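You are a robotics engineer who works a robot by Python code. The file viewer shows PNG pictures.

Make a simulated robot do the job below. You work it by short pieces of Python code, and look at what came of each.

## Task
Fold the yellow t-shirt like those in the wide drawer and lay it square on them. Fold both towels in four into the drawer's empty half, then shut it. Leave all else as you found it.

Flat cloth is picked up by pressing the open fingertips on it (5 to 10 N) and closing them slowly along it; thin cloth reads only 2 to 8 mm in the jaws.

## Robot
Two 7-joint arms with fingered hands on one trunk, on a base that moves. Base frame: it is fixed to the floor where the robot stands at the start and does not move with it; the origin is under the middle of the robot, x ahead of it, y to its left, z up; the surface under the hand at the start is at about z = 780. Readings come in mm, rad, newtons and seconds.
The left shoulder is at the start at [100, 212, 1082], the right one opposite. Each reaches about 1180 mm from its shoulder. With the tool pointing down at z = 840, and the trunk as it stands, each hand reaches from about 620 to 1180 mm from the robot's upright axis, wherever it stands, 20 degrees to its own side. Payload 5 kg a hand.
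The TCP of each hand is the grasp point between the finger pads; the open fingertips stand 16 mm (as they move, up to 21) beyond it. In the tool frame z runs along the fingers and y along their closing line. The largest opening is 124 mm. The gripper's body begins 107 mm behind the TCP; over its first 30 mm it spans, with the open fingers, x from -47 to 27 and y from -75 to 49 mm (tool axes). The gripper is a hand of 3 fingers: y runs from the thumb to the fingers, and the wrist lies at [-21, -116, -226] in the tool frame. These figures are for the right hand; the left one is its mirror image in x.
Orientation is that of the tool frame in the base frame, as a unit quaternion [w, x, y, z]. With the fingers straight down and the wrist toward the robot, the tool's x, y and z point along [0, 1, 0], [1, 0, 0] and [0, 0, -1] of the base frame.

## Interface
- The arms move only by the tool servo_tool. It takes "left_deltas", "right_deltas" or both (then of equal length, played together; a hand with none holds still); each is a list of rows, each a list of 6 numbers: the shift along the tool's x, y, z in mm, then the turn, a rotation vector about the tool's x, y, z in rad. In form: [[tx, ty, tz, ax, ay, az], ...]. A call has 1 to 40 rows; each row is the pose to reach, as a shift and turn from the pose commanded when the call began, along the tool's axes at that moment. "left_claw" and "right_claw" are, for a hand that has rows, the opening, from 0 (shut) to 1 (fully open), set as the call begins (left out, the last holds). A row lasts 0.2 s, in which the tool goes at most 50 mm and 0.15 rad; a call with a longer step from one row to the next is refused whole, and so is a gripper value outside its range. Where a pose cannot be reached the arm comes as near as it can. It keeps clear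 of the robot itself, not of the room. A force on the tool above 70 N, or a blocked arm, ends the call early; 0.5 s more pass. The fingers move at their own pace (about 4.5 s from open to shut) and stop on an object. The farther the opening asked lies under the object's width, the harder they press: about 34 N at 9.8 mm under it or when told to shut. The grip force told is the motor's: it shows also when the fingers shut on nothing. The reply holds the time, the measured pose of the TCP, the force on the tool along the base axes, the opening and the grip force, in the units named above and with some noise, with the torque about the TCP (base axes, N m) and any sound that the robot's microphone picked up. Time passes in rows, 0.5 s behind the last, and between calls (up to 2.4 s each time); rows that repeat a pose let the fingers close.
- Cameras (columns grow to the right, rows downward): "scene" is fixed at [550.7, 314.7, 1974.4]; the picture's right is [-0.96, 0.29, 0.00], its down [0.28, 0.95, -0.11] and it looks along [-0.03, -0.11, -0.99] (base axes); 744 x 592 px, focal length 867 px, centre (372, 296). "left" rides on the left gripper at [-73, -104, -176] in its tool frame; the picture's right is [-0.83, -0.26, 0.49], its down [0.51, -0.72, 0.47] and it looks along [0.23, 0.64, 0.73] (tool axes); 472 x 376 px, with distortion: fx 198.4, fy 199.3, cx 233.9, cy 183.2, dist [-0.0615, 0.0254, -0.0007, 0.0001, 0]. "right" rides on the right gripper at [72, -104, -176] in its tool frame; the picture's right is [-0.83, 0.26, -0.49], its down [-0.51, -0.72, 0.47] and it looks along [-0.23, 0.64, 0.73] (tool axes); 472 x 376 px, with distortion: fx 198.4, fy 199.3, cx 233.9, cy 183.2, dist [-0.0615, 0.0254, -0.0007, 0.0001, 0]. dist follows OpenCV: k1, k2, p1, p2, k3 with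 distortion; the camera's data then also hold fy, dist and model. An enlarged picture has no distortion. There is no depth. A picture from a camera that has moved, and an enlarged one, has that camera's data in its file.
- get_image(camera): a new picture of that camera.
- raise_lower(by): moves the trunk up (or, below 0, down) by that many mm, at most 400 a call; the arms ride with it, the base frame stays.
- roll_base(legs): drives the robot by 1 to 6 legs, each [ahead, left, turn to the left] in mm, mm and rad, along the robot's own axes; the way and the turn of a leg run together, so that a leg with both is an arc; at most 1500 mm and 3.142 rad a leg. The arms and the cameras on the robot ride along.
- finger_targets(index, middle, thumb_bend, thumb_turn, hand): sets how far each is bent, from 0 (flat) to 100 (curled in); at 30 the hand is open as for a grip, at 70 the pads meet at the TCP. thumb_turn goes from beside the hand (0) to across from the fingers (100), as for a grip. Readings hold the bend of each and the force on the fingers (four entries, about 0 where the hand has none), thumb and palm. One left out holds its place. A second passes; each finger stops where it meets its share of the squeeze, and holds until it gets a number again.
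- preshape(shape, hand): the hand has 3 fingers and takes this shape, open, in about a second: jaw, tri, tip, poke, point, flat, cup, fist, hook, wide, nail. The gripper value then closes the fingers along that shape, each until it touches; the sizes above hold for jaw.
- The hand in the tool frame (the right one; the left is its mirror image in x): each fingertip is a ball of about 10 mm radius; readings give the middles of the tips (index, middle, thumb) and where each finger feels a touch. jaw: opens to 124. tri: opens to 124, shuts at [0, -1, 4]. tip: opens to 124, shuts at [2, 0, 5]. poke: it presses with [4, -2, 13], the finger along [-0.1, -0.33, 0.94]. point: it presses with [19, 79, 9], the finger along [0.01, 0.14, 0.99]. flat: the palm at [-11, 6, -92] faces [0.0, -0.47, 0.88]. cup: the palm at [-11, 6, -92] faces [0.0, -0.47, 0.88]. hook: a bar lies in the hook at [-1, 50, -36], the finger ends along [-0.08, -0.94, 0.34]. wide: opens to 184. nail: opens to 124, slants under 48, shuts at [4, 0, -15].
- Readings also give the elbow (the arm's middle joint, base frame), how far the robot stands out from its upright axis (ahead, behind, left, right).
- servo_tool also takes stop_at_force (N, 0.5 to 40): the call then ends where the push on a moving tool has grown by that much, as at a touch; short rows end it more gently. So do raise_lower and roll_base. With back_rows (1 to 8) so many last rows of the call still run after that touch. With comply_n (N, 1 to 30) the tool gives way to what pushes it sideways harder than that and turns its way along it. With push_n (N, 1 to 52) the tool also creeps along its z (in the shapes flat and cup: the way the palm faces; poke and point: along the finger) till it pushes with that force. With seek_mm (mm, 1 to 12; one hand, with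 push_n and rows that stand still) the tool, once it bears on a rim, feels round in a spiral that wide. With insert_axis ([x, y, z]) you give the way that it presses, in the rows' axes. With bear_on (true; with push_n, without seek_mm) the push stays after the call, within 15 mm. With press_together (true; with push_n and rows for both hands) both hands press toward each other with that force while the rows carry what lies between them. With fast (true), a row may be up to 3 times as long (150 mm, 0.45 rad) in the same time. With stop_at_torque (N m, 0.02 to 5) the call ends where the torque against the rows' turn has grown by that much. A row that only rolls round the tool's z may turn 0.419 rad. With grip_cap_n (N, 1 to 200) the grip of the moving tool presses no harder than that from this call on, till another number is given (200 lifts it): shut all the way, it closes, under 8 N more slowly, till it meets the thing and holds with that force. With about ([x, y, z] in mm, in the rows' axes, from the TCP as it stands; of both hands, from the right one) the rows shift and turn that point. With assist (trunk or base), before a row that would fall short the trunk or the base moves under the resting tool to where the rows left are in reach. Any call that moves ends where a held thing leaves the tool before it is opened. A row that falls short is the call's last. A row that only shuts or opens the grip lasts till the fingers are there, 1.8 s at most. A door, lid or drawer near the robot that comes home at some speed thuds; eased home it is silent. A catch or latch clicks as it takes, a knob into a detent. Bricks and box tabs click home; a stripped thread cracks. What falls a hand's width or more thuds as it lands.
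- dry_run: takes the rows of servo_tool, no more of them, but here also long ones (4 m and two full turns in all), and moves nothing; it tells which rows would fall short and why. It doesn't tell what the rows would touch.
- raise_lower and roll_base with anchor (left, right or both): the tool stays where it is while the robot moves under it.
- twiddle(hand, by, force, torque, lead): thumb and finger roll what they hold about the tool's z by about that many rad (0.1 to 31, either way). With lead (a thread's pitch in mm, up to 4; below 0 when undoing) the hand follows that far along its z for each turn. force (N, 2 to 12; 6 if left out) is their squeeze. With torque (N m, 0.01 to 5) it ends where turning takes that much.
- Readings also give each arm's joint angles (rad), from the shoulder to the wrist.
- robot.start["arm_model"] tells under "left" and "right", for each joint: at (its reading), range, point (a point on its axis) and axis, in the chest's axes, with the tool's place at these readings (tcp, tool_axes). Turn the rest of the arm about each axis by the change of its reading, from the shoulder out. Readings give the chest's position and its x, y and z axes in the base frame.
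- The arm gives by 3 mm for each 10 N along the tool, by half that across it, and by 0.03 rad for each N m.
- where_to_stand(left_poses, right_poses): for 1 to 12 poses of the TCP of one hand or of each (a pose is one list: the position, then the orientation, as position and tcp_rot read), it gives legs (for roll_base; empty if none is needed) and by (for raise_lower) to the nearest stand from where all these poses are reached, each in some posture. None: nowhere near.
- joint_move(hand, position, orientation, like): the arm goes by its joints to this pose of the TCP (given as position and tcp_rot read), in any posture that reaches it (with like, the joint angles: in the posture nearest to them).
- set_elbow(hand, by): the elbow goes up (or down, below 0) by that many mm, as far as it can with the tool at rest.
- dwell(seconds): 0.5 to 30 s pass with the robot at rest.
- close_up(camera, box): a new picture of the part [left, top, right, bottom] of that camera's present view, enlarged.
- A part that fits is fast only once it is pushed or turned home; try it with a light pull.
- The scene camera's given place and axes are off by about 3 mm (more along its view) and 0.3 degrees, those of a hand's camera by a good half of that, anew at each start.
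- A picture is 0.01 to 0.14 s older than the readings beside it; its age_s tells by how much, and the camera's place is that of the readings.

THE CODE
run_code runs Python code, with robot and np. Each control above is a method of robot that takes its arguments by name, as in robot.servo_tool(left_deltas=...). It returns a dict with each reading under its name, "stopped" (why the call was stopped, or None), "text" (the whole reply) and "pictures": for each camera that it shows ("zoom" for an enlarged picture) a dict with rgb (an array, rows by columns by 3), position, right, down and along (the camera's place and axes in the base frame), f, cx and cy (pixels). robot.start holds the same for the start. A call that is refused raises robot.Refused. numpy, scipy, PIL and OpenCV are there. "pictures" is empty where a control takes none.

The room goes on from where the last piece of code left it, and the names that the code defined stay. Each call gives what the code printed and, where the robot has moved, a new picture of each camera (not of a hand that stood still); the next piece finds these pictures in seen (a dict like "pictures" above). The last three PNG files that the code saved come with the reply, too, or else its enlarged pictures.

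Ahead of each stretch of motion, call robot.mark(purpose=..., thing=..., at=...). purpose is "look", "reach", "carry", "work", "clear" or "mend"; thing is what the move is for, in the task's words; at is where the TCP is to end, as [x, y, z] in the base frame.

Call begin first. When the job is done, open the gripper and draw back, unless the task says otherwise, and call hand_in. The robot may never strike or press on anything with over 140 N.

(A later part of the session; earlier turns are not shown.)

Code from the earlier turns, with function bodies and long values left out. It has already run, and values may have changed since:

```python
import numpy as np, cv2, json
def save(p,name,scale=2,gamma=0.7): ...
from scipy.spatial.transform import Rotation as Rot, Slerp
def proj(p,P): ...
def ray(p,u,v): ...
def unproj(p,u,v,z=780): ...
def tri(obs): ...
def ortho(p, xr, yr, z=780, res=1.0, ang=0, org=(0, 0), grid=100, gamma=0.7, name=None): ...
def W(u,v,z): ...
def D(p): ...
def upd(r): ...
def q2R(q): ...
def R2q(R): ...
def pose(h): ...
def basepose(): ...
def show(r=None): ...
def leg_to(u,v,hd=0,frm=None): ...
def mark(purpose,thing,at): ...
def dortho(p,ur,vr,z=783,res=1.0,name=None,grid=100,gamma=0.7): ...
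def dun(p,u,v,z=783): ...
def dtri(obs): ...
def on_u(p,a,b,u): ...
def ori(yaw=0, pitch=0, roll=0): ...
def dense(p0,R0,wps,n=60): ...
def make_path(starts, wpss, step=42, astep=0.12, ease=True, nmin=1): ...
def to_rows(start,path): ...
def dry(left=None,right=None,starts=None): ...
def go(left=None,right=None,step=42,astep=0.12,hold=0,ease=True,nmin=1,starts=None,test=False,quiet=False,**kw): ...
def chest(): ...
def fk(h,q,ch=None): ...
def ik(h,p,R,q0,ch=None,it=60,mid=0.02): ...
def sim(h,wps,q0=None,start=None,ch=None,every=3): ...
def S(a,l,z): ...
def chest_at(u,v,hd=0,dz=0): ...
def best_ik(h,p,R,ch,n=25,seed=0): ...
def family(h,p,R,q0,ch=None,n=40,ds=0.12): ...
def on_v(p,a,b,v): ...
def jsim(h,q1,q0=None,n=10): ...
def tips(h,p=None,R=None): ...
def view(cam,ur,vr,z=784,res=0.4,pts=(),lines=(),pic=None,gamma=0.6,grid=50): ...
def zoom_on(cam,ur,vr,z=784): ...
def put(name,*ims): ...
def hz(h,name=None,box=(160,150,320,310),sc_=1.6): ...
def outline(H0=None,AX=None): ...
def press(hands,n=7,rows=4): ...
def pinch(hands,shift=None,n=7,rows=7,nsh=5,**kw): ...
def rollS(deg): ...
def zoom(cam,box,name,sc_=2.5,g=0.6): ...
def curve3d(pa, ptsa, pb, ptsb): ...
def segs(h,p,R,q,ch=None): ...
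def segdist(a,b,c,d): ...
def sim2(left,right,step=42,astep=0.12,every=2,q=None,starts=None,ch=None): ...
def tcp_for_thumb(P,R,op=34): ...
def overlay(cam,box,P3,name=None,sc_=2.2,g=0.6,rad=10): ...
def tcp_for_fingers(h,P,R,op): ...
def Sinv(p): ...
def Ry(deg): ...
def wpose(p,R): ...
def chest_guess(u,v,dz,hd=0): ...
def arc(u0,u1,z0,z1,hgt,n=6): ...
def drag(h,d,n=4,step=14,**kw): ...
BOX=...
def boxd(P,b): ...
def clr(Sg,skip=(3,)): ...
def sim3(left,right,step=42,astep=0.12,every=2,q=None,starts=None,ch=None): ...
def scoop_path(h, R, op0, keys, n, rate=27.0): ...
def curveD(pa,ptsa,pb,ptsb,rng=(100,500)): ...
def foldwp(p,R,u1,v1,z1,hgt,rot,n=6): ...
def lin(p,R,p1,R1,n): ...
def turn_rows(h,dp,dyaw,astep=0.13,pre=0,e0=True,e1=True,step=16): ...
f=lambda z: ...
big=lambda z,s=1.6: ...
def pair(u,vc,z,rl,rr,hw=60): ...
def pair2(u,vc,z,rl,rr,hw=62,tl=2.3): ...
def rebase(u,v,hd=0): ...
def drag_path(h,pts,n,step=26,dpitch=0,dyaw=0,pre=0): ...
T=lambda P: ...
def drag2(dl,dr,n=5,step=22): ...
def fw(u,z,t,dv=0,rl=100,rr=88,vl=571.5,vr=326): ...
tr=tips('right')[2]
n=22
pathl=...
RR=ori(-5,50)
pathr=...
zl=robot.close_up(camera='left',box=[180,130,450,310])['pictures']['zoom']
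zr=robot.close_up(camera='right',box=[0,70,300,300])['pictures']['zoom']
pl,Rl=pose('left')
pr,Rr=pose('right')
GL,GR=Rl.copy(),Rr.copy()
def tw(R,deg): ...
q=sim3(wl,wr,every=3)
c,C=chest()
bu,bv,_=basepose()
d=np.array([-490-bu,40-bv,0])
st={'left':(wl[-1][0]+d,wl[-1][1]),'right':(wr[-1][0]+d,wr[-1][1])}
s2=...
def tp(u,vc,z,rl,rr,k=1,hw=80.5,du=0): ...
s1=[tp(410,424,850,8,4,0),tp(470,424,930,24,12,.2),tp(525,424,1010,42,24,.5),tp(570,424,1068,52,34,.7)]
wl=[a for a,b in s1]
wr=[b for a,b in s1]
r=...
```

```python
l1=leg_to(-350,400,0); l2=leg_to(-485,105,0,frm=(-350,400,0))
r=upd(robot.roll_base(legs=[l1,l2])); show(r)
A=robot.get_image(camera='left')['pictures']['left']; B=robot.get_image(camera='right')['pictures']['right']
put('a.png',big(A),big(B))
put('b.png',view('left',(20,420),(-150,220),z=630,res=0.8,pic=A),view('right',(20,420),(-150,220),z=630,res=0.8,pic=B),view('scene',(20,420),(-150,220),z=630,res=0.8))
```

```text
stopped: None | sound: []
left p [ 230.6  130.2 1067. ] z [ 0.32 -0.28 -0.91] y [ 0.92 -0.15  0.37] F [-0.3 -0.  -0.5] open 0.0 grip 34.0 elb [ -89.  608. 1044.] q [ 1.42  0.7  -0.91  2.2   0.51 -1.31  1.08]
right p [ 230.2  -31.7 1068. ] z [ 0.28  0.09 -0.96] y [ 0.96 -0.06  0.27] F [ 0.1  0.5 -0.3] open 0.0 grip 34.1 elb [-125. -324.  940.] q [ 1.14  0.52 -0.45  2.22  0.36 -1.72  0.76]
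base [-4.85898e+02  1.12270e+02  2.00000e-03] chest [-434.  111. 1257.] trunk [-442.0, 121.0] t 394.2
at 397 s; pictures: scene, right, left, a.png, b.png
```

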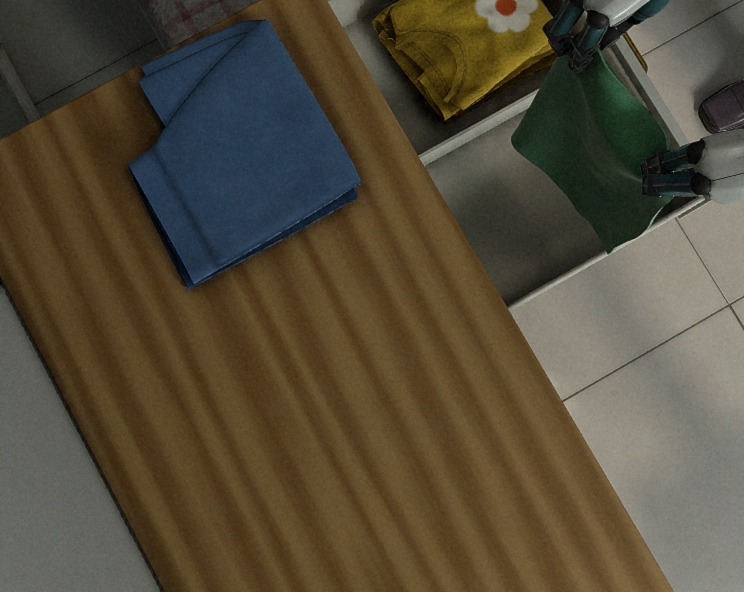

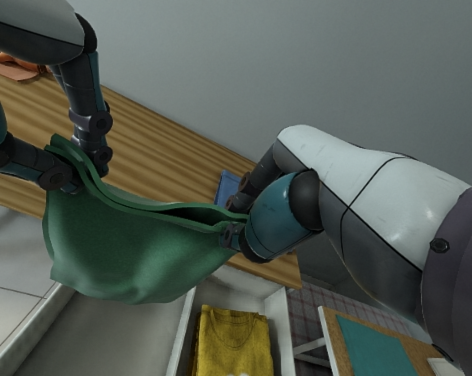

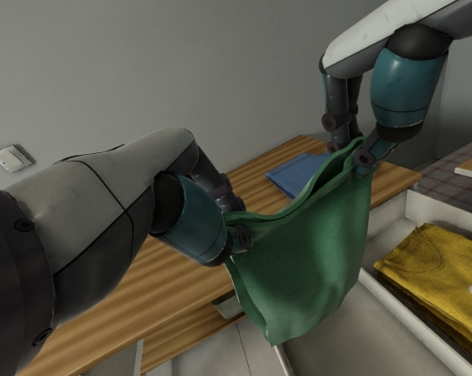

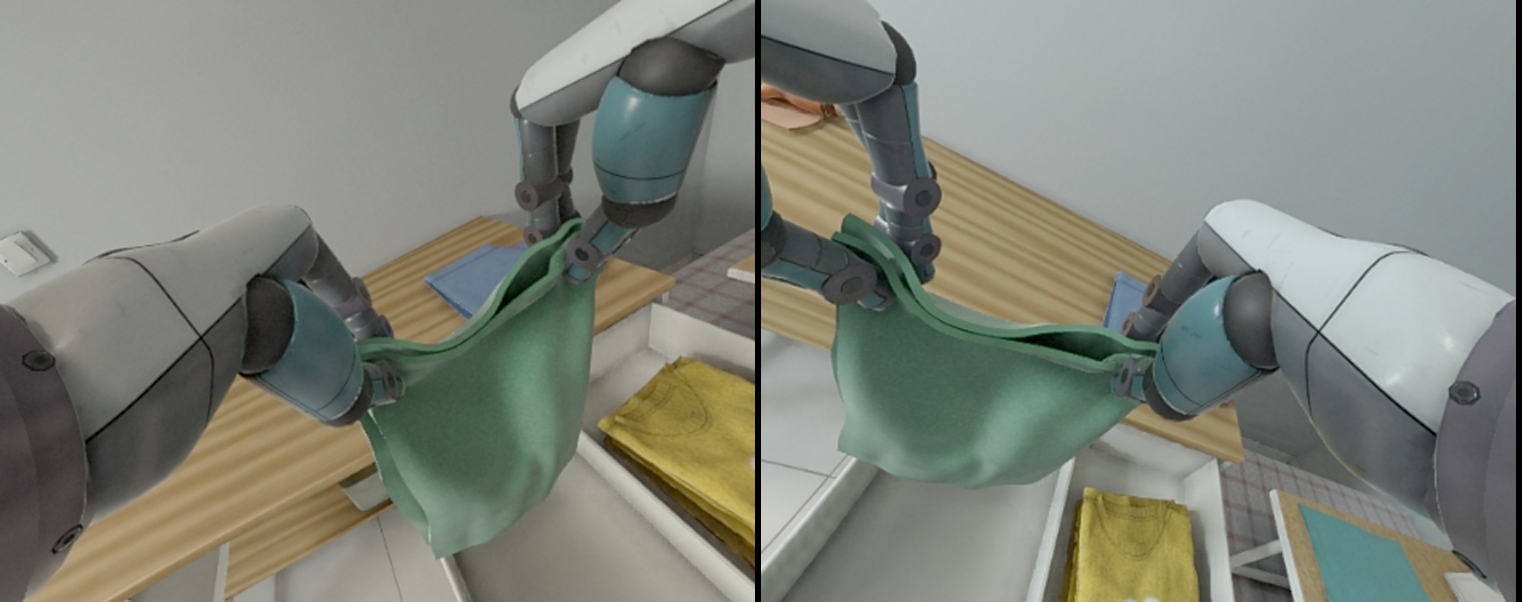

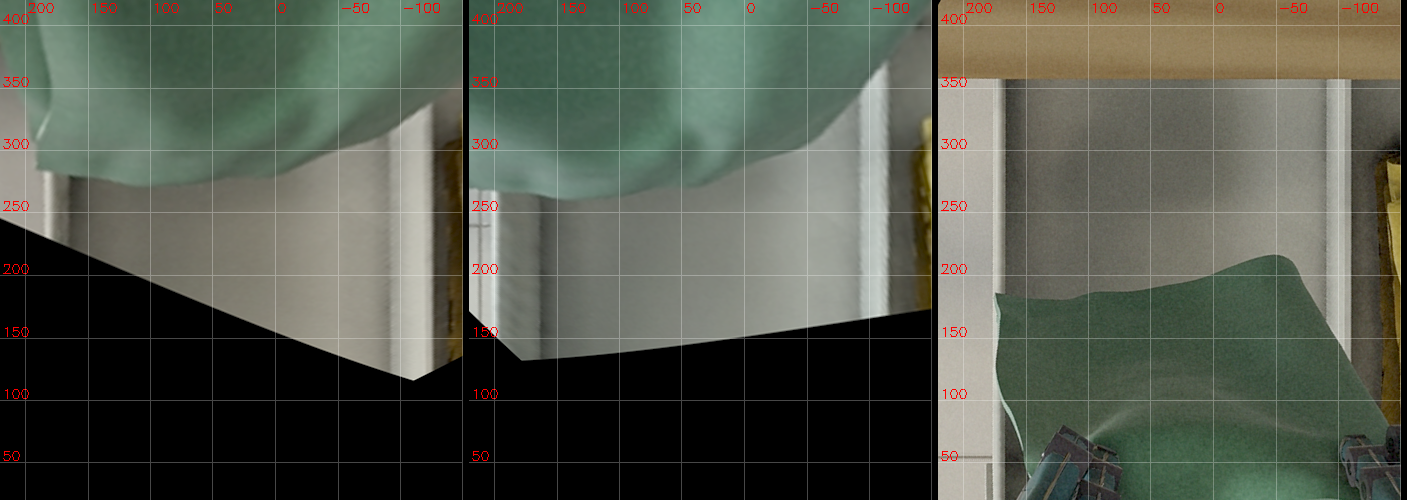

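```python
print('side table',dun(B,509/1.6,490/1.6,780),dun(B,538/1.6,600/1.6,780))
s2=[tp(262,12,990,58,40,.7),tp(262,6,920,60,42,.7),tp(240,6,892,60,42,.7),tp(203,8,860,60,42,.75),tp(165,12,820,60,42,.8),tp(128,16,778,63,45,.85),tp(116,18,758,70,52,.9)]
wl=[a for a,b in s2]; wr=[b for a,b in s2]
q=sim3(wl,wr,every=4,step=26); r=go(left=wl,right=wr,test=True,step=26)
if 'every row' in r['text']:
    mark('work','green towel (fold in four into the drawer)',(222,-60,670))
    r=go(left=wl,right=wr,step=26,hold=1)
    put('b.png',view('scene',(20,400),(-150,220),z=634,res=0.55))
    put('a.png',big(robot.get_image(camera='left')['pictures']['left']),big(robot.get_image(camera='right')['pictures']['right']))
```

```text
side table [ 345.65460624 -437.91895942  780.        ] [ 202.33975547 -443.62089192  780.        ]
0 gap 54  | l err0 j4:0.34 elb[ -84  600 1040] clr349(2 top) | r err0 j4:0.31 elb[-130 -333  942] clr175(1 front)
4 gap 54  | l err0 j4:0.49 elb[ -81  566 1006] clr253(2 top) | r err0 j4:0.44 elb[-166 -366  936] clr194(1 front)
8 gap 54  | l err0 j4:0.47 elb[-121  571  963] clr199(2 lwall) | r err0 j4:0.41 elb[-224 -389  917] clr194(1 front)
12 gap 53  | l err0 j4:0.39 elb[-178  586  926] clr120(2 front) | r err0 j4:0.32 elb[-297 -411  902] clr126(2 front)
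15 gap 53  | l err0 j4:0.41 elb[-191  585  915] clr69(2 front) | r err0 j4:0.36 elb[-306 -412  900] clr74(2 front)
16 rows: every row is in reach
left fingertips at the last pose, as now bent (base frame): [[95.0, 113.0, 754.0], [91.0, 132.0, 750.0], [74.0, 119.0, 752.0]]
right fingertips at the last pose, as now bent (base frame): [[129.0, -24.0, 754.0], [131.0, -47.0, 752.0], [112.0, -37.0, 754.0]]
stopped: None | sound: []
left p [114.8  98.8 757.7] z [ 0.03 -0.22 -0.97] y [ 0.99 -0.14  0.07] F [-0.4  0.1 -0.4] open 0.0 grip 34.0 elb [-182.  590.  925.] q [ 1.04  0.66 -1.13  2.11  0.26 -1.21  1.2 ]
right p [115.3 -62.1 758.1] z [-0.03  0.13 -0.99] y [ 1.   -0.05 -0.04] F [ 0.2  0.7 -0.3] open 0.0 grip 33.6 elb [-330. -372.  862.] q [ 0.6   0.63 -0.45  2.16  0.34 -1.38  0.79]
base [-4.85898e+02  1.12270e+02  2.00000e-03] chest [-434.  111. 1257.] trunk [-442.0, 121.0] t 400.4
["left joints allow a turn about the tool's z of: [1.047, -1.047]", "right joints allow a turn about the tool's z of: [0.873, -4.189]"]
at 401 s; pictures: scene, right, left, b.png, a.png
```

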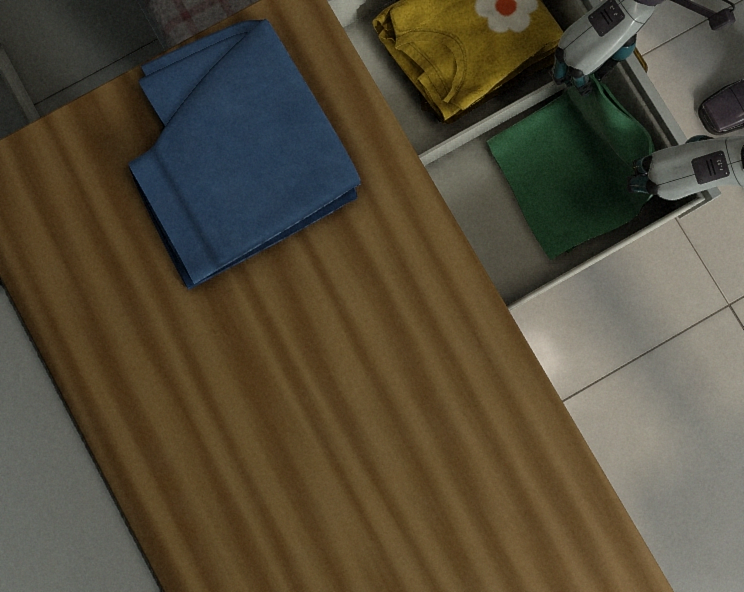

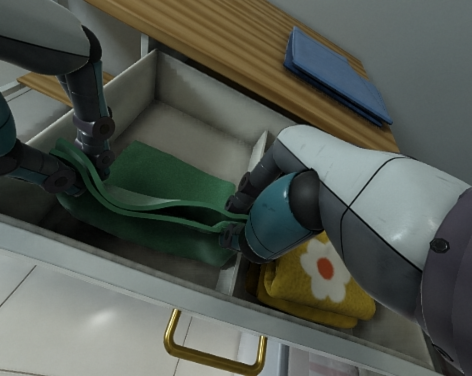

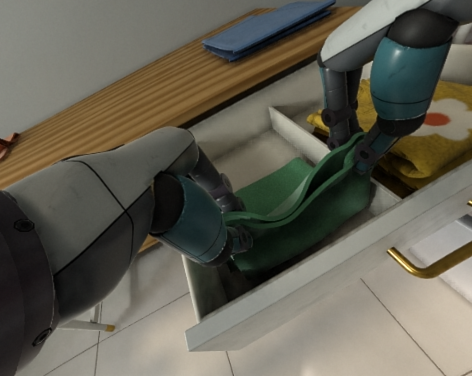

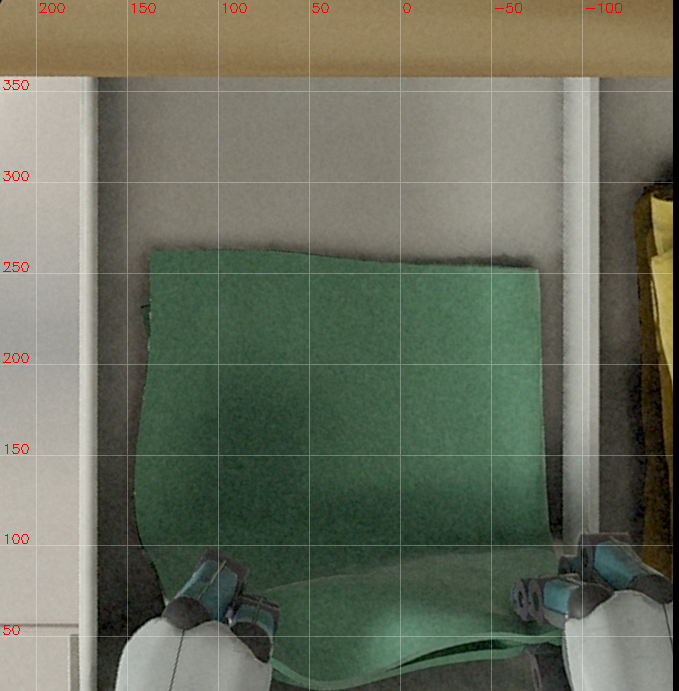

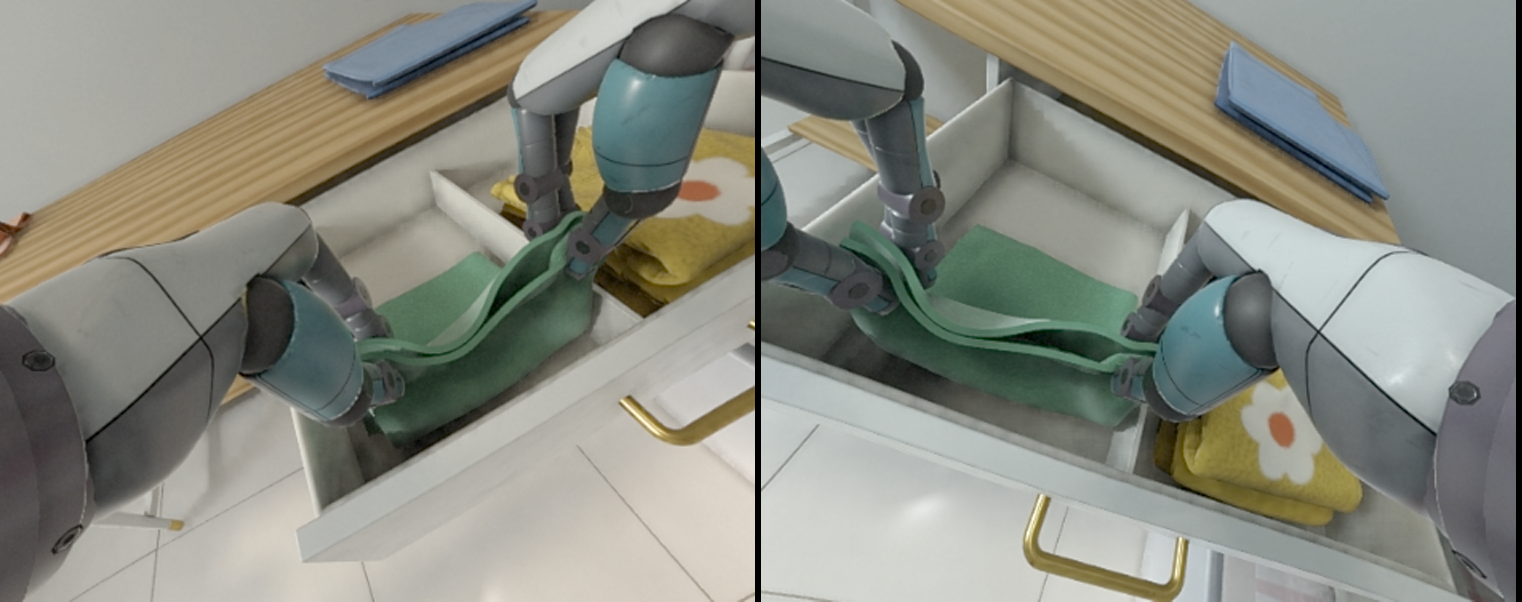

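```python
A=robot.get_image(camera='left')['pictures']['left']; B=robot.get_image(camera='right')['pictures']['right']
print(dun(B,216/1.6,226/1.6,636),dun(A,477/1.6,253/1.6,636),'back wall',dun(B,248/1.6,160/1.6,630),dun(A,436/1.6,207/1.6,630))
s3=[tp(134,19,738,80,62,.95),tp(180,20,710,92,73,1),tp(215,21,688,100,81,1,du=-1),tp(234,21,672,105,86,1,du=-2)]
wl=[a for a,b in s3]; wr=[b for a,b in s3]
r=go(left=wl,right=wr,test=True,step=22)
if 'every row' in r['text']:
    r=go(left=wl,right=wr,step=22,hold=1,stop_at_force=12)
    A=robot.get_image(camera='left')['pictures']['left']; B=robot.get_image(camera='right')['pictures']['right']
    put('b.png',view('left',(50,350),(-120,200),z=642,res=0.65,pic=A),view('right',(50,350),(-120,200),z=642,res=0.65,pic=B),view('scene',(50,350),(-120,200),z=642,res=0.65))
```

```text
[255.69926436 129.91984586 636.        ] [258.64089855 -70.69038197 636.        ] back wall [390.41521281 158.29015072 630.        ] [390.42012948 -85.37848807 630.        ]
8 rows: every row is in reach
left fingertips at the last pose, as now bent (base frame): [[206.0, 142.0, 666.0], [200.0, 160.0, 663.0], [188.0, 148.0, 675.0]]
right fingertips at the last pose, as now bent (base frame): [[244.0, 4.0, 667.0], [245.0, -19.0, 666.0], [230.0, -7.0, 678.0]]
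stopped: None | sound: []
left p [232.  101.  670.2] z [-0.53 -0.21 -0.82] y [ 0.85 -0.14 -0.51] F [-0.5  0.1  0.2] open 0.0 grip 33.8 elb [-75. 479. 949.] q [ 1.27  0.4  -1.08  1.36  0.99 -1.29  0.78]
right p [237.  -60.3 672.5] z [-0.57  0.16 -0.81] y [ 0.81 -0.05 -0.58] F [-0.   1.1  0. ] open 0.0 grip 34.0 elb [-146. -265.  888.] q [ 1.04  0.39 -0.54  1.36  0.66 -1.64  0.55]
base [-4.85898e+02  1.12270e+02  2.00000e-03] chest [-434.  111. 1257.] trunk [-442.0, 121.0] t 407.1
["left joints allow a turn about the tool's z of: [1.745, -1.92]", "right joints allow a turn about the tool's z of: [1.92, -1.745]"]
at 407 s; pictures: scene, right, left, b.png
```

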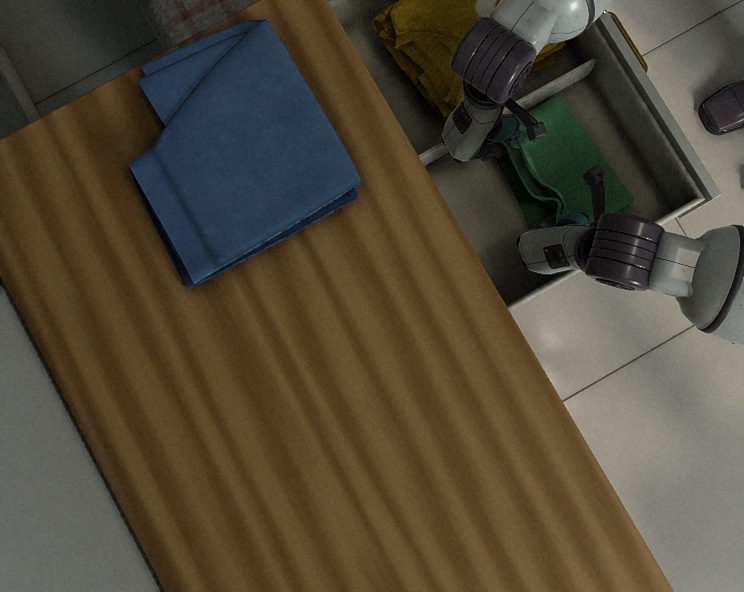

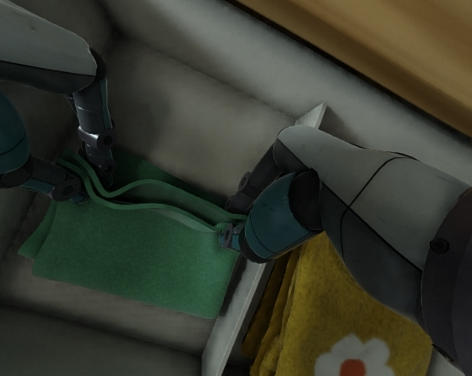

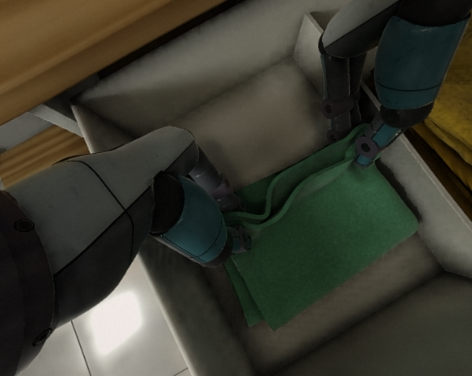

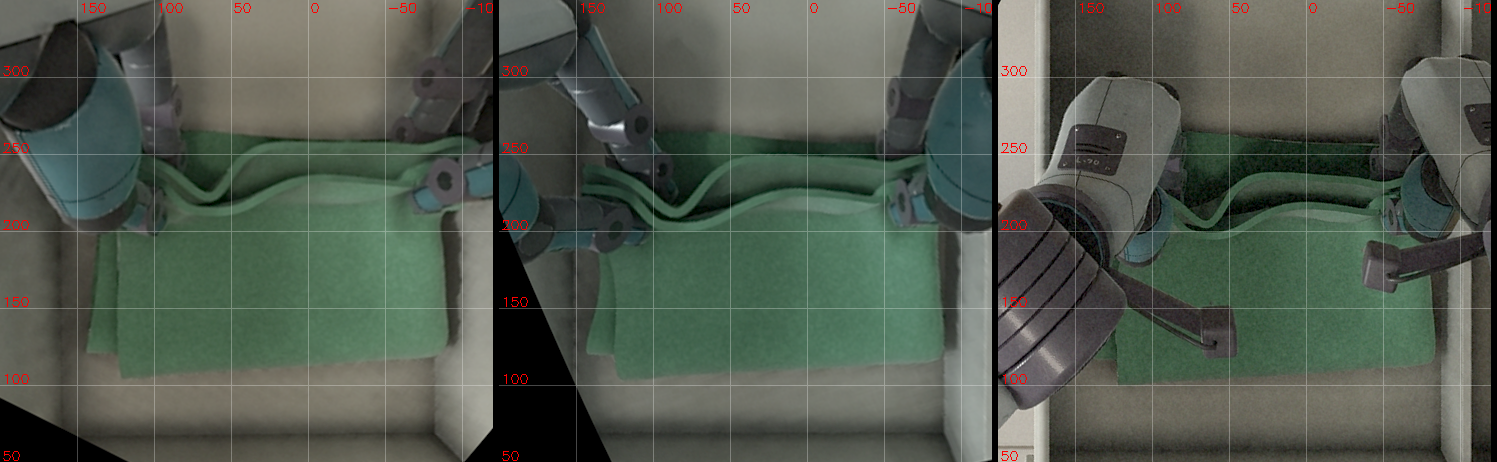

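```python
a=(np.array([238,102,679.]),Ry(-110)@tw(GL,9)); b=(np.array([240,-64,674.]),Ry(-90)@tw(GR,10))
r=go(left=[a],right=[b],nmin=3,stop_at_force=6)
zl=robot.close_up(camera='left',box=[170,110,440,340])['pictures']['zoom']; zr=robot.close_up(camera='right',box=[0,110,290,340])['pictures']['zoom']
put('a.png',big(zl),big(zr))
```

```text
stopped: None | sound: []
left p [238.3 103.4 679.2] z [-0.6  -0.3  -0.74] y [ 0.8  -0.15 -0.58] F [-0.9  0.1  0. ] open 0.0 grip 34.2 elb [-73. 473. 949.] q [ 1.27  0.38 -1.03  1.27  1.11 -1.32  0.74]
right p [240.4 -62.6 674.3] z [-0.64  0.1  -0.76] y [ 0.76 -0.05 -0.65] F [-0.2  3.1 -0.8] open 0.0 grip 26.9 elb [-122. -251.  902.] q [ 1.1   0.36 -0.58  1.27  0.67 -1.71  0.51]
base [-4.85898e+02  1.12270e+02  2.00000e-03] chest [-434.  112. 1257.] trunk [-442.0, 121.0] t 408.3
["left joints allow a turn about the tool's z of: [1.571, -1.745]", "right joints allow a turn about the tool's z of: [1.745, -1.571]"]
at 409 s; pictures: scene, right, left, a.png
```

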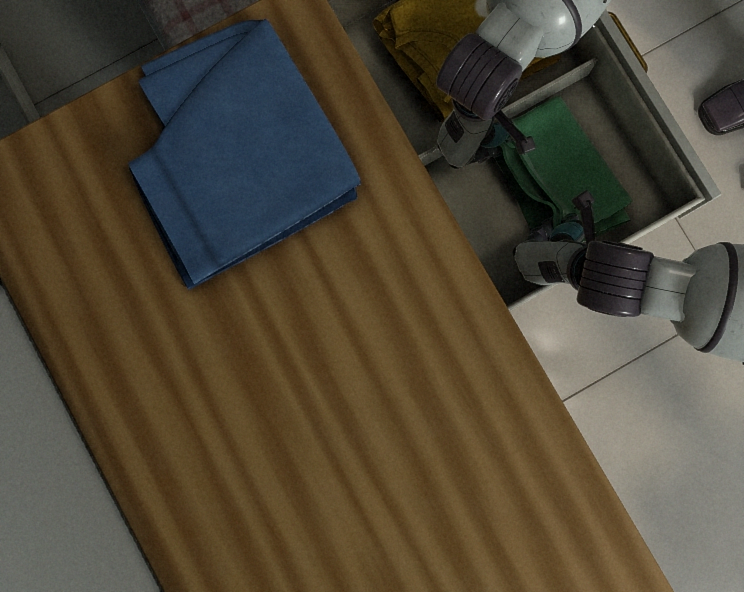

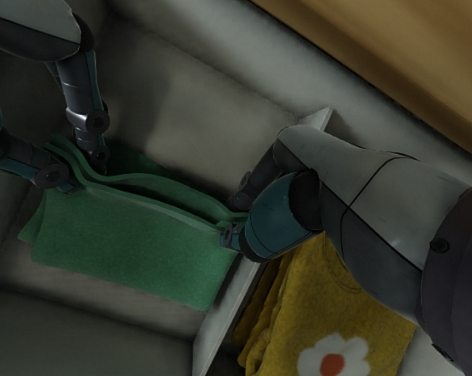

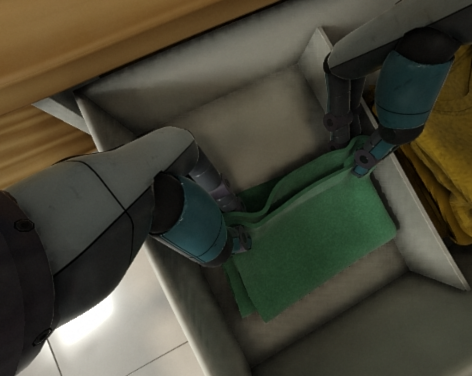

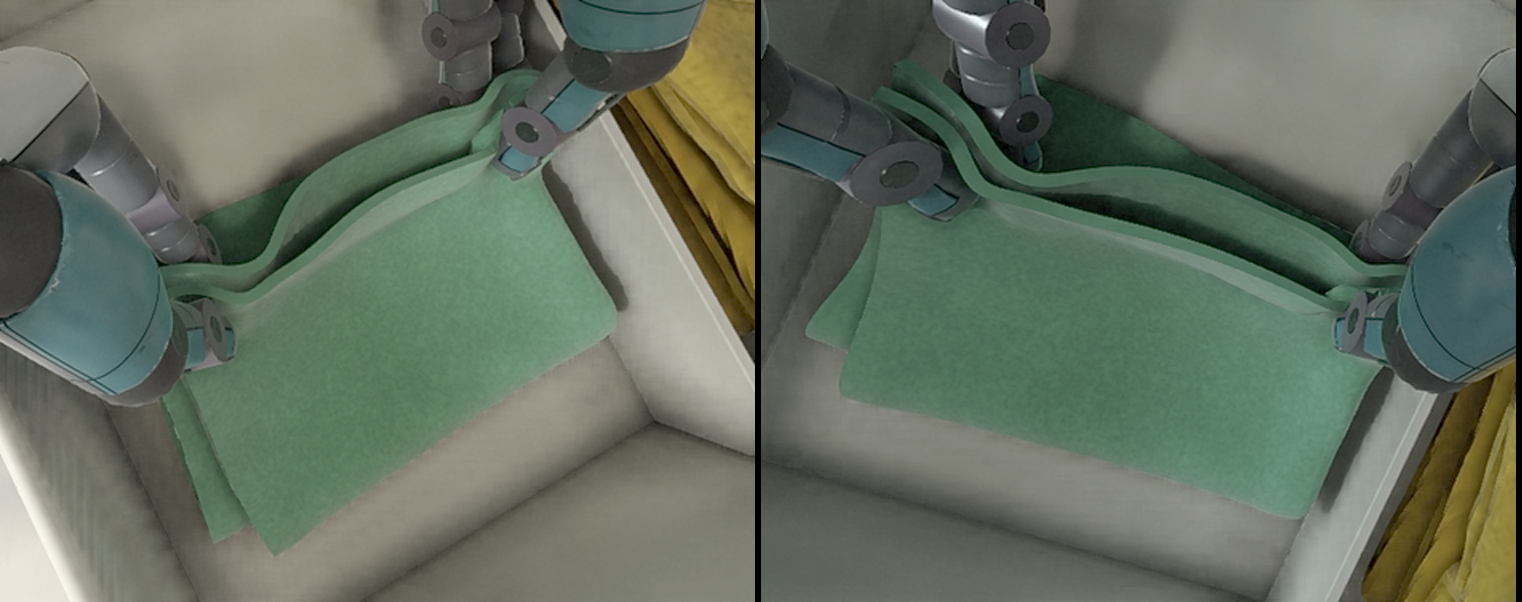

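```python
pl,Rl=pose('left'); pr,Rr=pose('right')
pathl=lin(pl,Rl,pl+[12,-2,8],Ry(10)@tw(Rl,4),9); pathr=lin(pr,Rr,pr+[10,5,10],Ry(10)@Rr,9)
st={'left':pathl[-1],'right':pathr[-1]}
wl=[(pl+[14,2,50],Ry(20)@Rl),(np.array([235,170,830.]),ori(-12,-5))]
wr=[(pr+[12,8,50],Ry(20)@Rr),(np.array([215,-20,790.]),ori(15,-5))]
q=sim3(wl,wr,every=2,starts=st,step=32)
pp=make_path(st,{'left':wl,'right':wr},step=32); pathl+=pp['left']; pathr+=pp['right']
kw=dict(left_deltas=to_rows((pl,Rl),pathl),right_deltas=to_rows((pr,Rr),pathr))
t=robot.dry_run(**kw)['text']; print(len(pathl),t)
if 'every row' in t:
    mark('clear','green towel',wr[-1][0])
    r=upd(robot.servo_tool(**kw,left_claw=40/124,right_claw=40/124)); show(r)
    A=robot.get_image(camera='left')['pictures']['left']; B=robot.get_image(camera='right')['pictures']['right']
    put('b.png',view('left',(50,350),(-120,200),z=642,res=0.65,pic=A),view('right',(50,350),(-120,200),z=642,res=0.65,pic=B),view('scene',(50,350),(-120,200),z=642,res=0.65))
    put('a.png',big(robot.close_up(camera='left',box=[230,170,472,376])['pictures']['zoom']),big(robot.close_up(camera='right',box=[30,170,290,376])['pictures']['zoom']))
```

```text
0 gap 50  | l err0 j6:0.80 elb[-82 502 953] clr18(2 lwall) | r err0 j6:0.42 elb[-151 -281  892] clr27(2 top)
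2 gap 49  | l err0 j6:0.80 elb[-91 534 966] clr60(2 top) | r err0 j6:0.50 elb[-167 -312  897] clr55(2 top)
4 gap 46  | l err0 j6:0.70 elb[-85 560 994] clr107(2 top) | r err0 j6:0.56 elb[-179 -337  906] clr98(2 top)
6 gap 58  | l err0 j4:0.63 elb[ -88  584 1014] clr140(2 top) | r err0 j4:0.60 elb[-189 -354  911] clr129(2 top)
16 every row is in reach
left fingertips at the last pose, as now bent (base frame): [[195.0, 209.0, 824.0], [191.0, 229.0, 825.0], [175.0, 217.0, 827.0]]
right fingertips at the last pose, as now bent (base frame): [[214.0, 36.0, 784.0], [222.0, 13.0, 785.0], [201.0, 20.0, 787.0]]
stopped: None | sound: []
left p [235.1 169.8 829.8] z [-0.08  0.02 -1.  ] y [ 0.97 -0.21 -0.09] F [-0.1  0.2 -0.2] open 40.6 grip 0.2 elb [ -89.  582. 1011.] q [ 1.37  0.64 -1.12  1.88  0.65 -1.37  0.88]
right p [214.7 -21.3 789.4] z [-0.08 -0.02 -1.  ] y [ 0.96  0.26 -0.09] F [ 0.2  0.7 -0.2] open 42.8 grip 0.1 elb [-200. -333.  889.] q [ 0.94  0.55 -0.6   1.92  0.51 -1.44  0.46]
base [-4.85898e+02  1.12270e+02  2.00000e-03] chest [-434.  111. 1256.] trunk [-442.0, 121.0] t 412.7
at 413 s; pictures: scene, right, left, b.png, a.png
```

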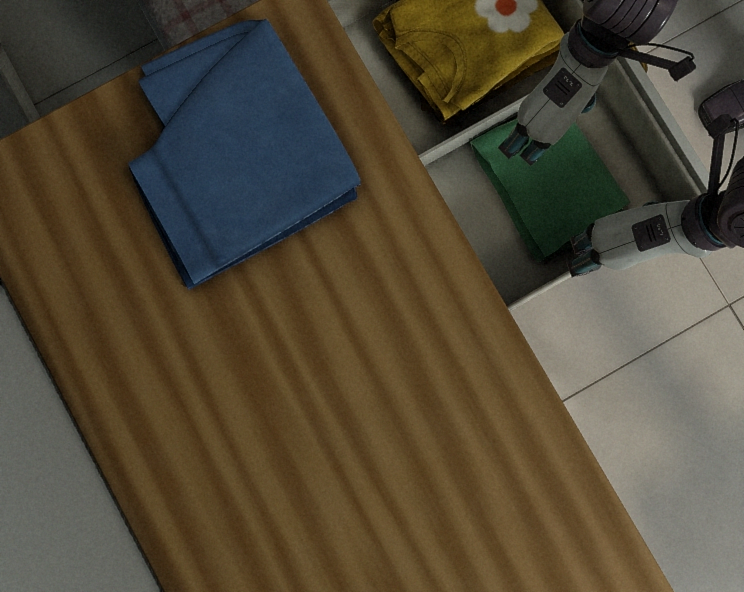

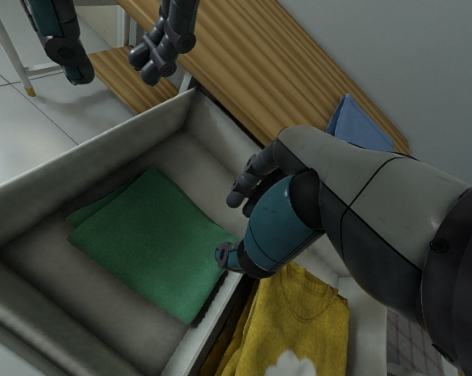

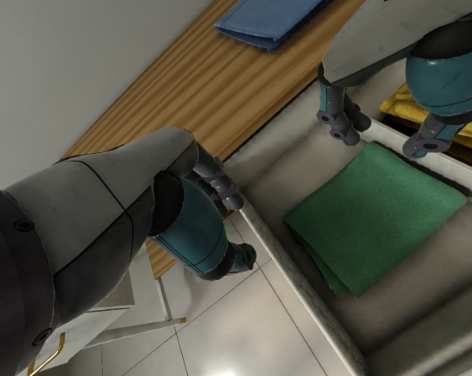

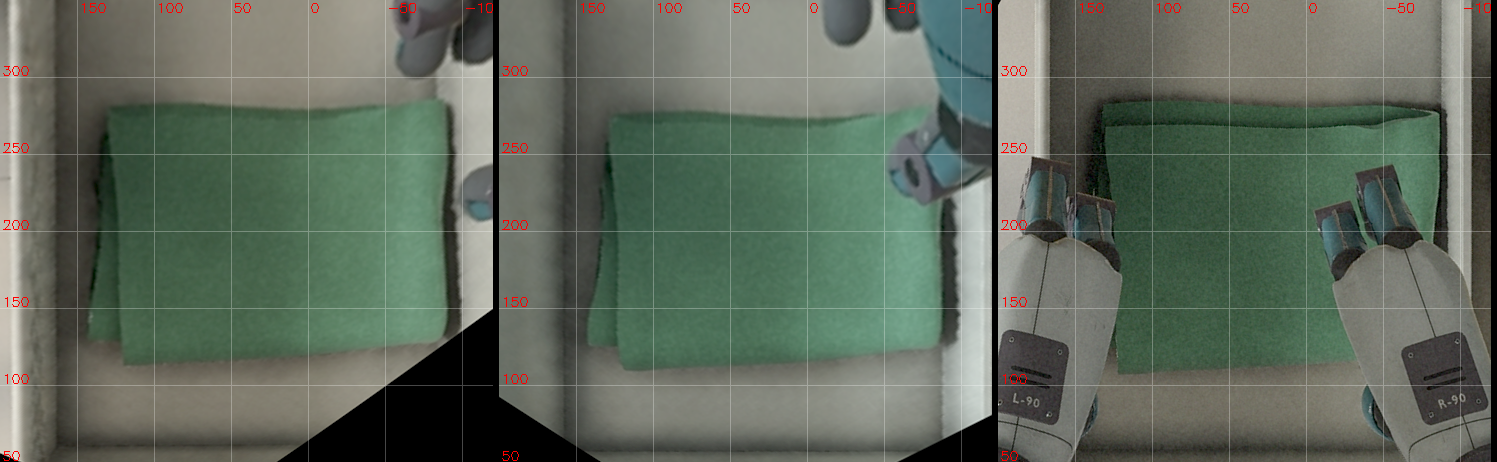

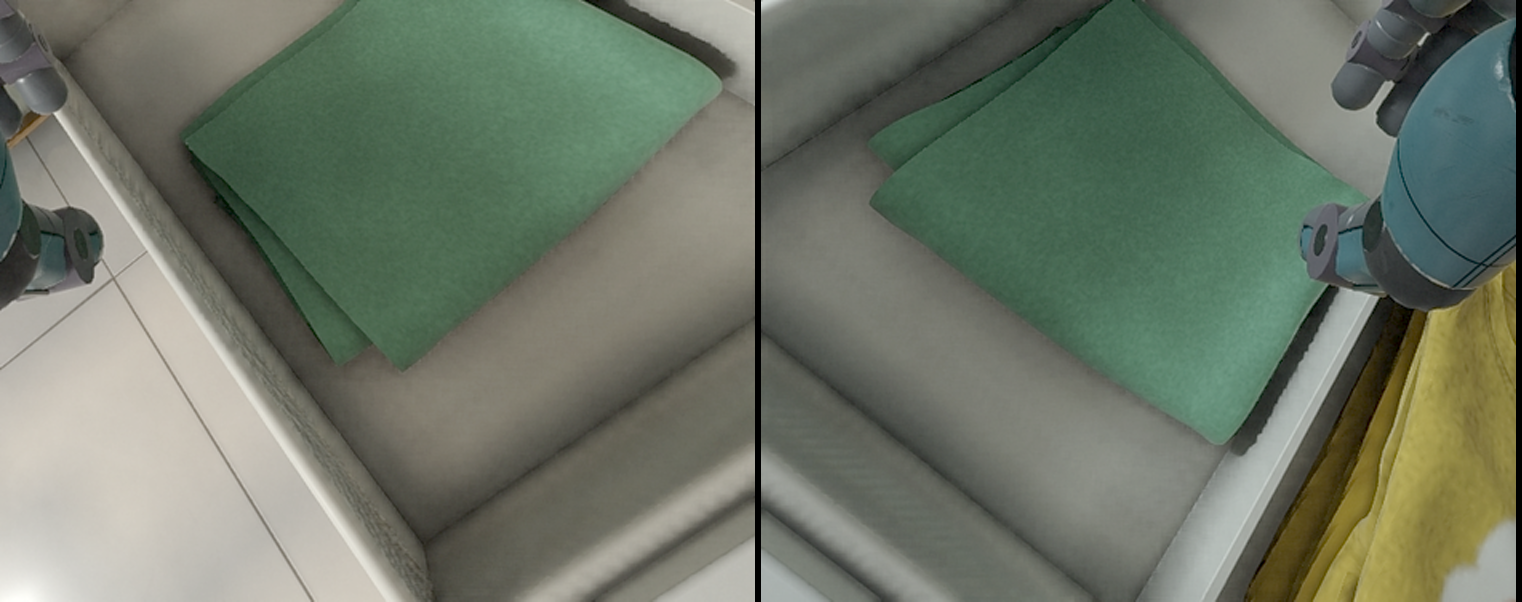

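```python
wl=[(np.array([245,280,930.]),ori(-8,0)),(np.array([265,400,965.]),ori(-5,0))]
wr=[(np.array([235,20,900.]),ori(20,0)),(np.array([275,150,965.]),ori(25,0))]
q=sim3(wl,wr,every=3); r=go(left=wl,right=wr,test=True)
if 'every row' in r['text']:
    mark('reach','orange towel',(745,690,797))
    r=go(left=wl,right=wr,left_claw=14/124,right_claw=26/124,quiet=True); print(r['stopped'])
    l1=leg_to(-370,420,0); l2=leg_to(-147,520,0,frm=(-370,420,0))
    r=upd(robot.roll_base(legs=[l1,l2])); show(r)
    OL=robot.close_up(camera='left',box=[200,130,420,300])['pictures']['zoom']; OR=robot.close_up(camera='right',box=[40,30,280,220])['pictures']['zoom']
    put('a.png',big(OL),big(OR))
    put('b.png',view('left',(660,1000),(610,980),z=783,res=0.55,pic=OL),view('right',(660,1000),(610,980),z=783,res=0.55,pic=OR))
```

```text
0 gap 71  | l err0 j4:0.61 elb[ -92  594 1019] clr153(2 top) | r err0 j6:0.56 elb[-193 -338  896] clr139(2 top)
3 gap 124  | l err0 j4:0.51 elb[-122  656 1066] clr217(2 top) | r err0 j6:0.50 elb[-146 -332  926] clr170(1 front)
6 gap 134  | l err0 j4:0.54 elb[-162  704 1103] clr244(2 top) | r err0 j6:0.45 elb[ -73 -275  961] clr161(1 front)
8 gap 122  | l err0 j4:0.57 elb[-178  718 1115] clr246(2 top) | r err0 j6:0.45 elb[ -42 -240  982] clr168(1 front)
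9 rows: every row is in reach
left fingertips at the last pose, as now bent (base frame): [[199.0, 445.0, 959.0], [196.0, 468.0, 959.0], [138.0, 445.0, 960.0]]
right fingertips at the last pose, as now bent (base frame): [[253.0, 232.0, 960.0], [268.0, 214.0, 960.0], [210.0, 189.0, 962.0]]
None
stopped: None | sound: []
left p [602.6 823.3 964.7] z [-0.01 -0.   -1.  ] y [ 1.   -0.08 -0.01] F [-0.5 -0.2 -0.1] open 13.7 grip 0.1 elb [ 156. 1132. 1105.] q [ 1.41  1.02 -0.9   1.93  0.91 -1.29  0.71]
right p [615.9 573.4 965. ] z [-0.  0. -1.] y [ 0.9   0.44 -0.  ] F [-0.   0.3 -0.1] open 27.0 grip 0.1 elb [291. 210. 953.] q [ 1.29  0.28 -0.7   1.81  0.56 -1.61  0.42]
base [-1.45746e+02  5.23185e+02  1.20000e-02] chest [ -93.  526. 1257.] trunk [-442.0, 122.0] t 420.3
at 420 s; pictures: scene, right, left, a.png, b.png
```

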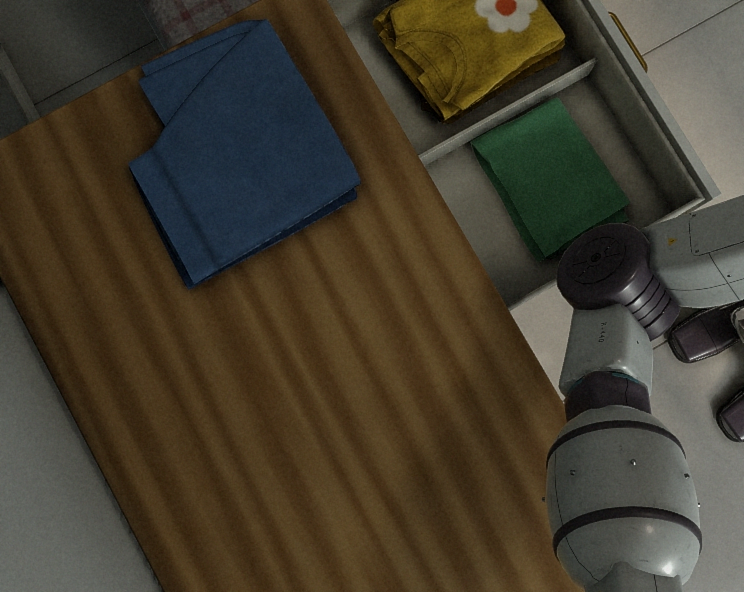

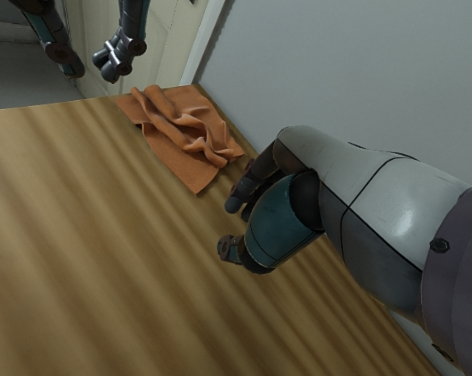

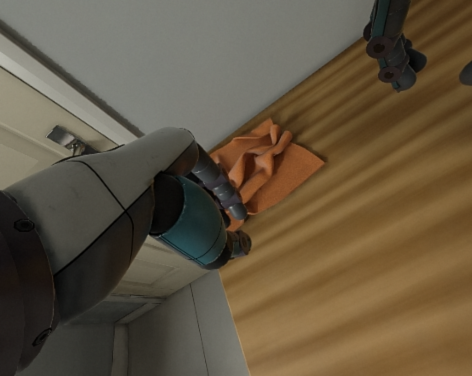

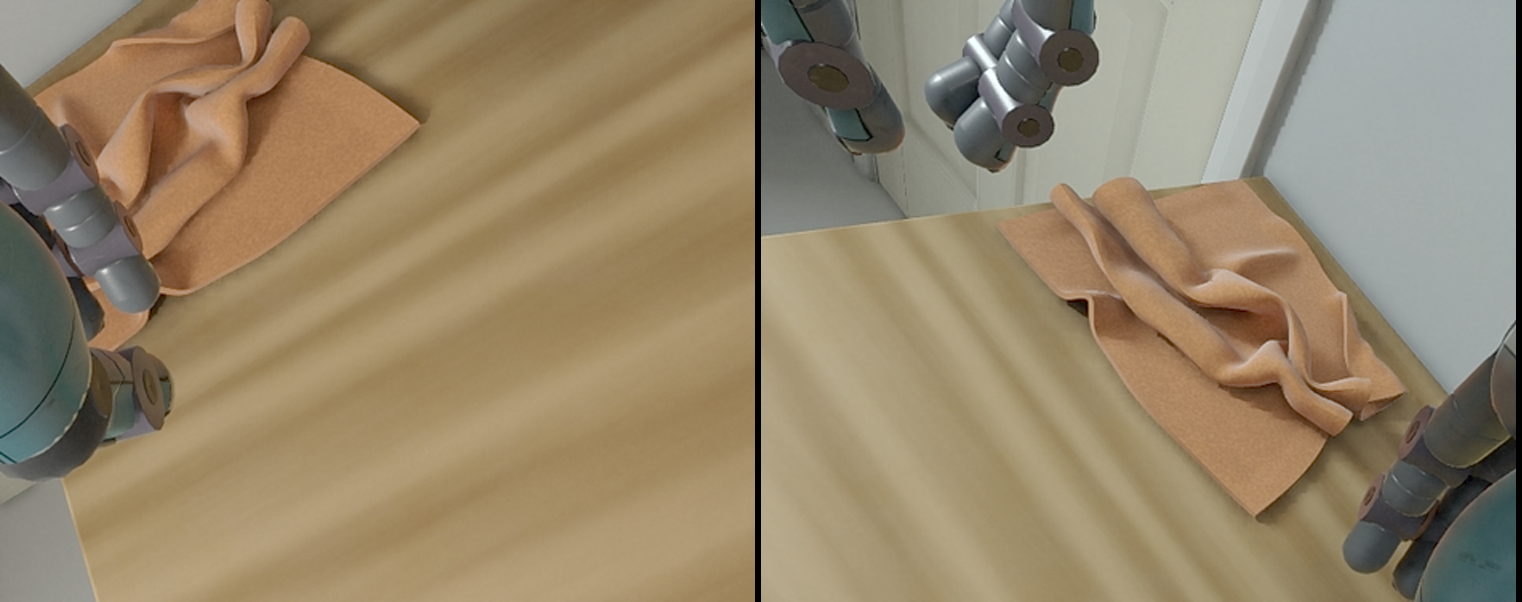

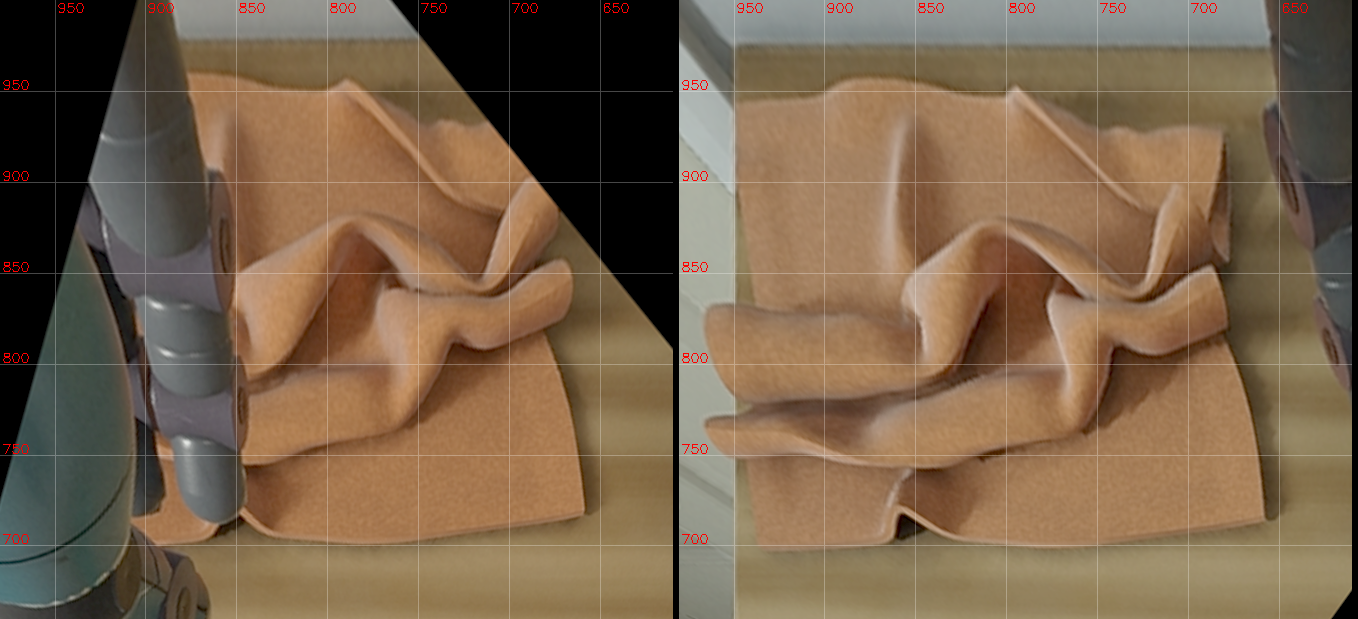

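```python
RL=ori(-50,1.5); RR=ori(20,1.5)
wl=[(np.array([690,890,900.]),ori(-32,1)),(np.array([722,908,845.]),RL),(np.array([723,908,803.]),RL)]
wr=[(np.array([700,660,900.]),ori(22,1)),(np.array([738,690,842.]),RR),(np.array([740,692,800.]),RR)]
q=sim3(wl,wr,every=3); r=go(left=wl,right=wr,test=True)
r=go(left=wl[:2],right=wr[:2],quiet=True); print(r['stopped'])
OL2=robot.close_up(camera='left',box=[220,60,420,260])['pictures']['zoom']; OR2=robot.close_up(camera='right',box=[40,60,300,280])['pictures']['zoom']
put('a.png',big(OL2),big(OR2))
pts=[tips(h)[k] for h in('left','right') for k in range(3)]
put('b.png',view('left',(660,1000),(610,980),z=783,res=0.55,pic=robot.get_image(camera='left')['pictures']['left'],pts=pts),view('right',(660,1000),(610,980),z=783,res=0.55,pic=robot.get_image(camera='right')['pictures']['right'],pts=pts))
```

```text
0 gap 127  | l err0 j4:0.64 elb[ 155 1132 1106] clr218(2 top) | r err0 j6:0.43 elb[297 218 959] clr124(1 top)
3 gap 116  | l err0 j4:0.96 elb[ 173 1118 1096] clr172(2 top) | r err0 j2:0.56 elb[319 270 975] clr131(1 top)
6 gap 102  | l err0 j6:0.93 elb[ 216 1075 1073] clr116(2 top) | r err0 j2:0.47 elb[328 314 985] clr113(2 top)
8 gap 99  | l err0 j6:0.95 elb[ 221 1058 1051] clr63(2 top) | r err0 j2:0.46 elb[320 321 973] clr60(2 top)
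9 rows: every row is in reach
left fingertips at the last pose, as now bent (base frame): [[508.0, 1031.0, 798.0], [522.0, 1050.0, 798.0], [486.0, 1058.0, 798.0]]
right fingertips at the last pose, as now bent (base frame): [[580.0, 859.0, 795.0], [593.0, 840.0, 795.0], [546.0, 827.0, 796.0]]
None
at 422 s; pictures: scene, right, left, a.png, b.png
```

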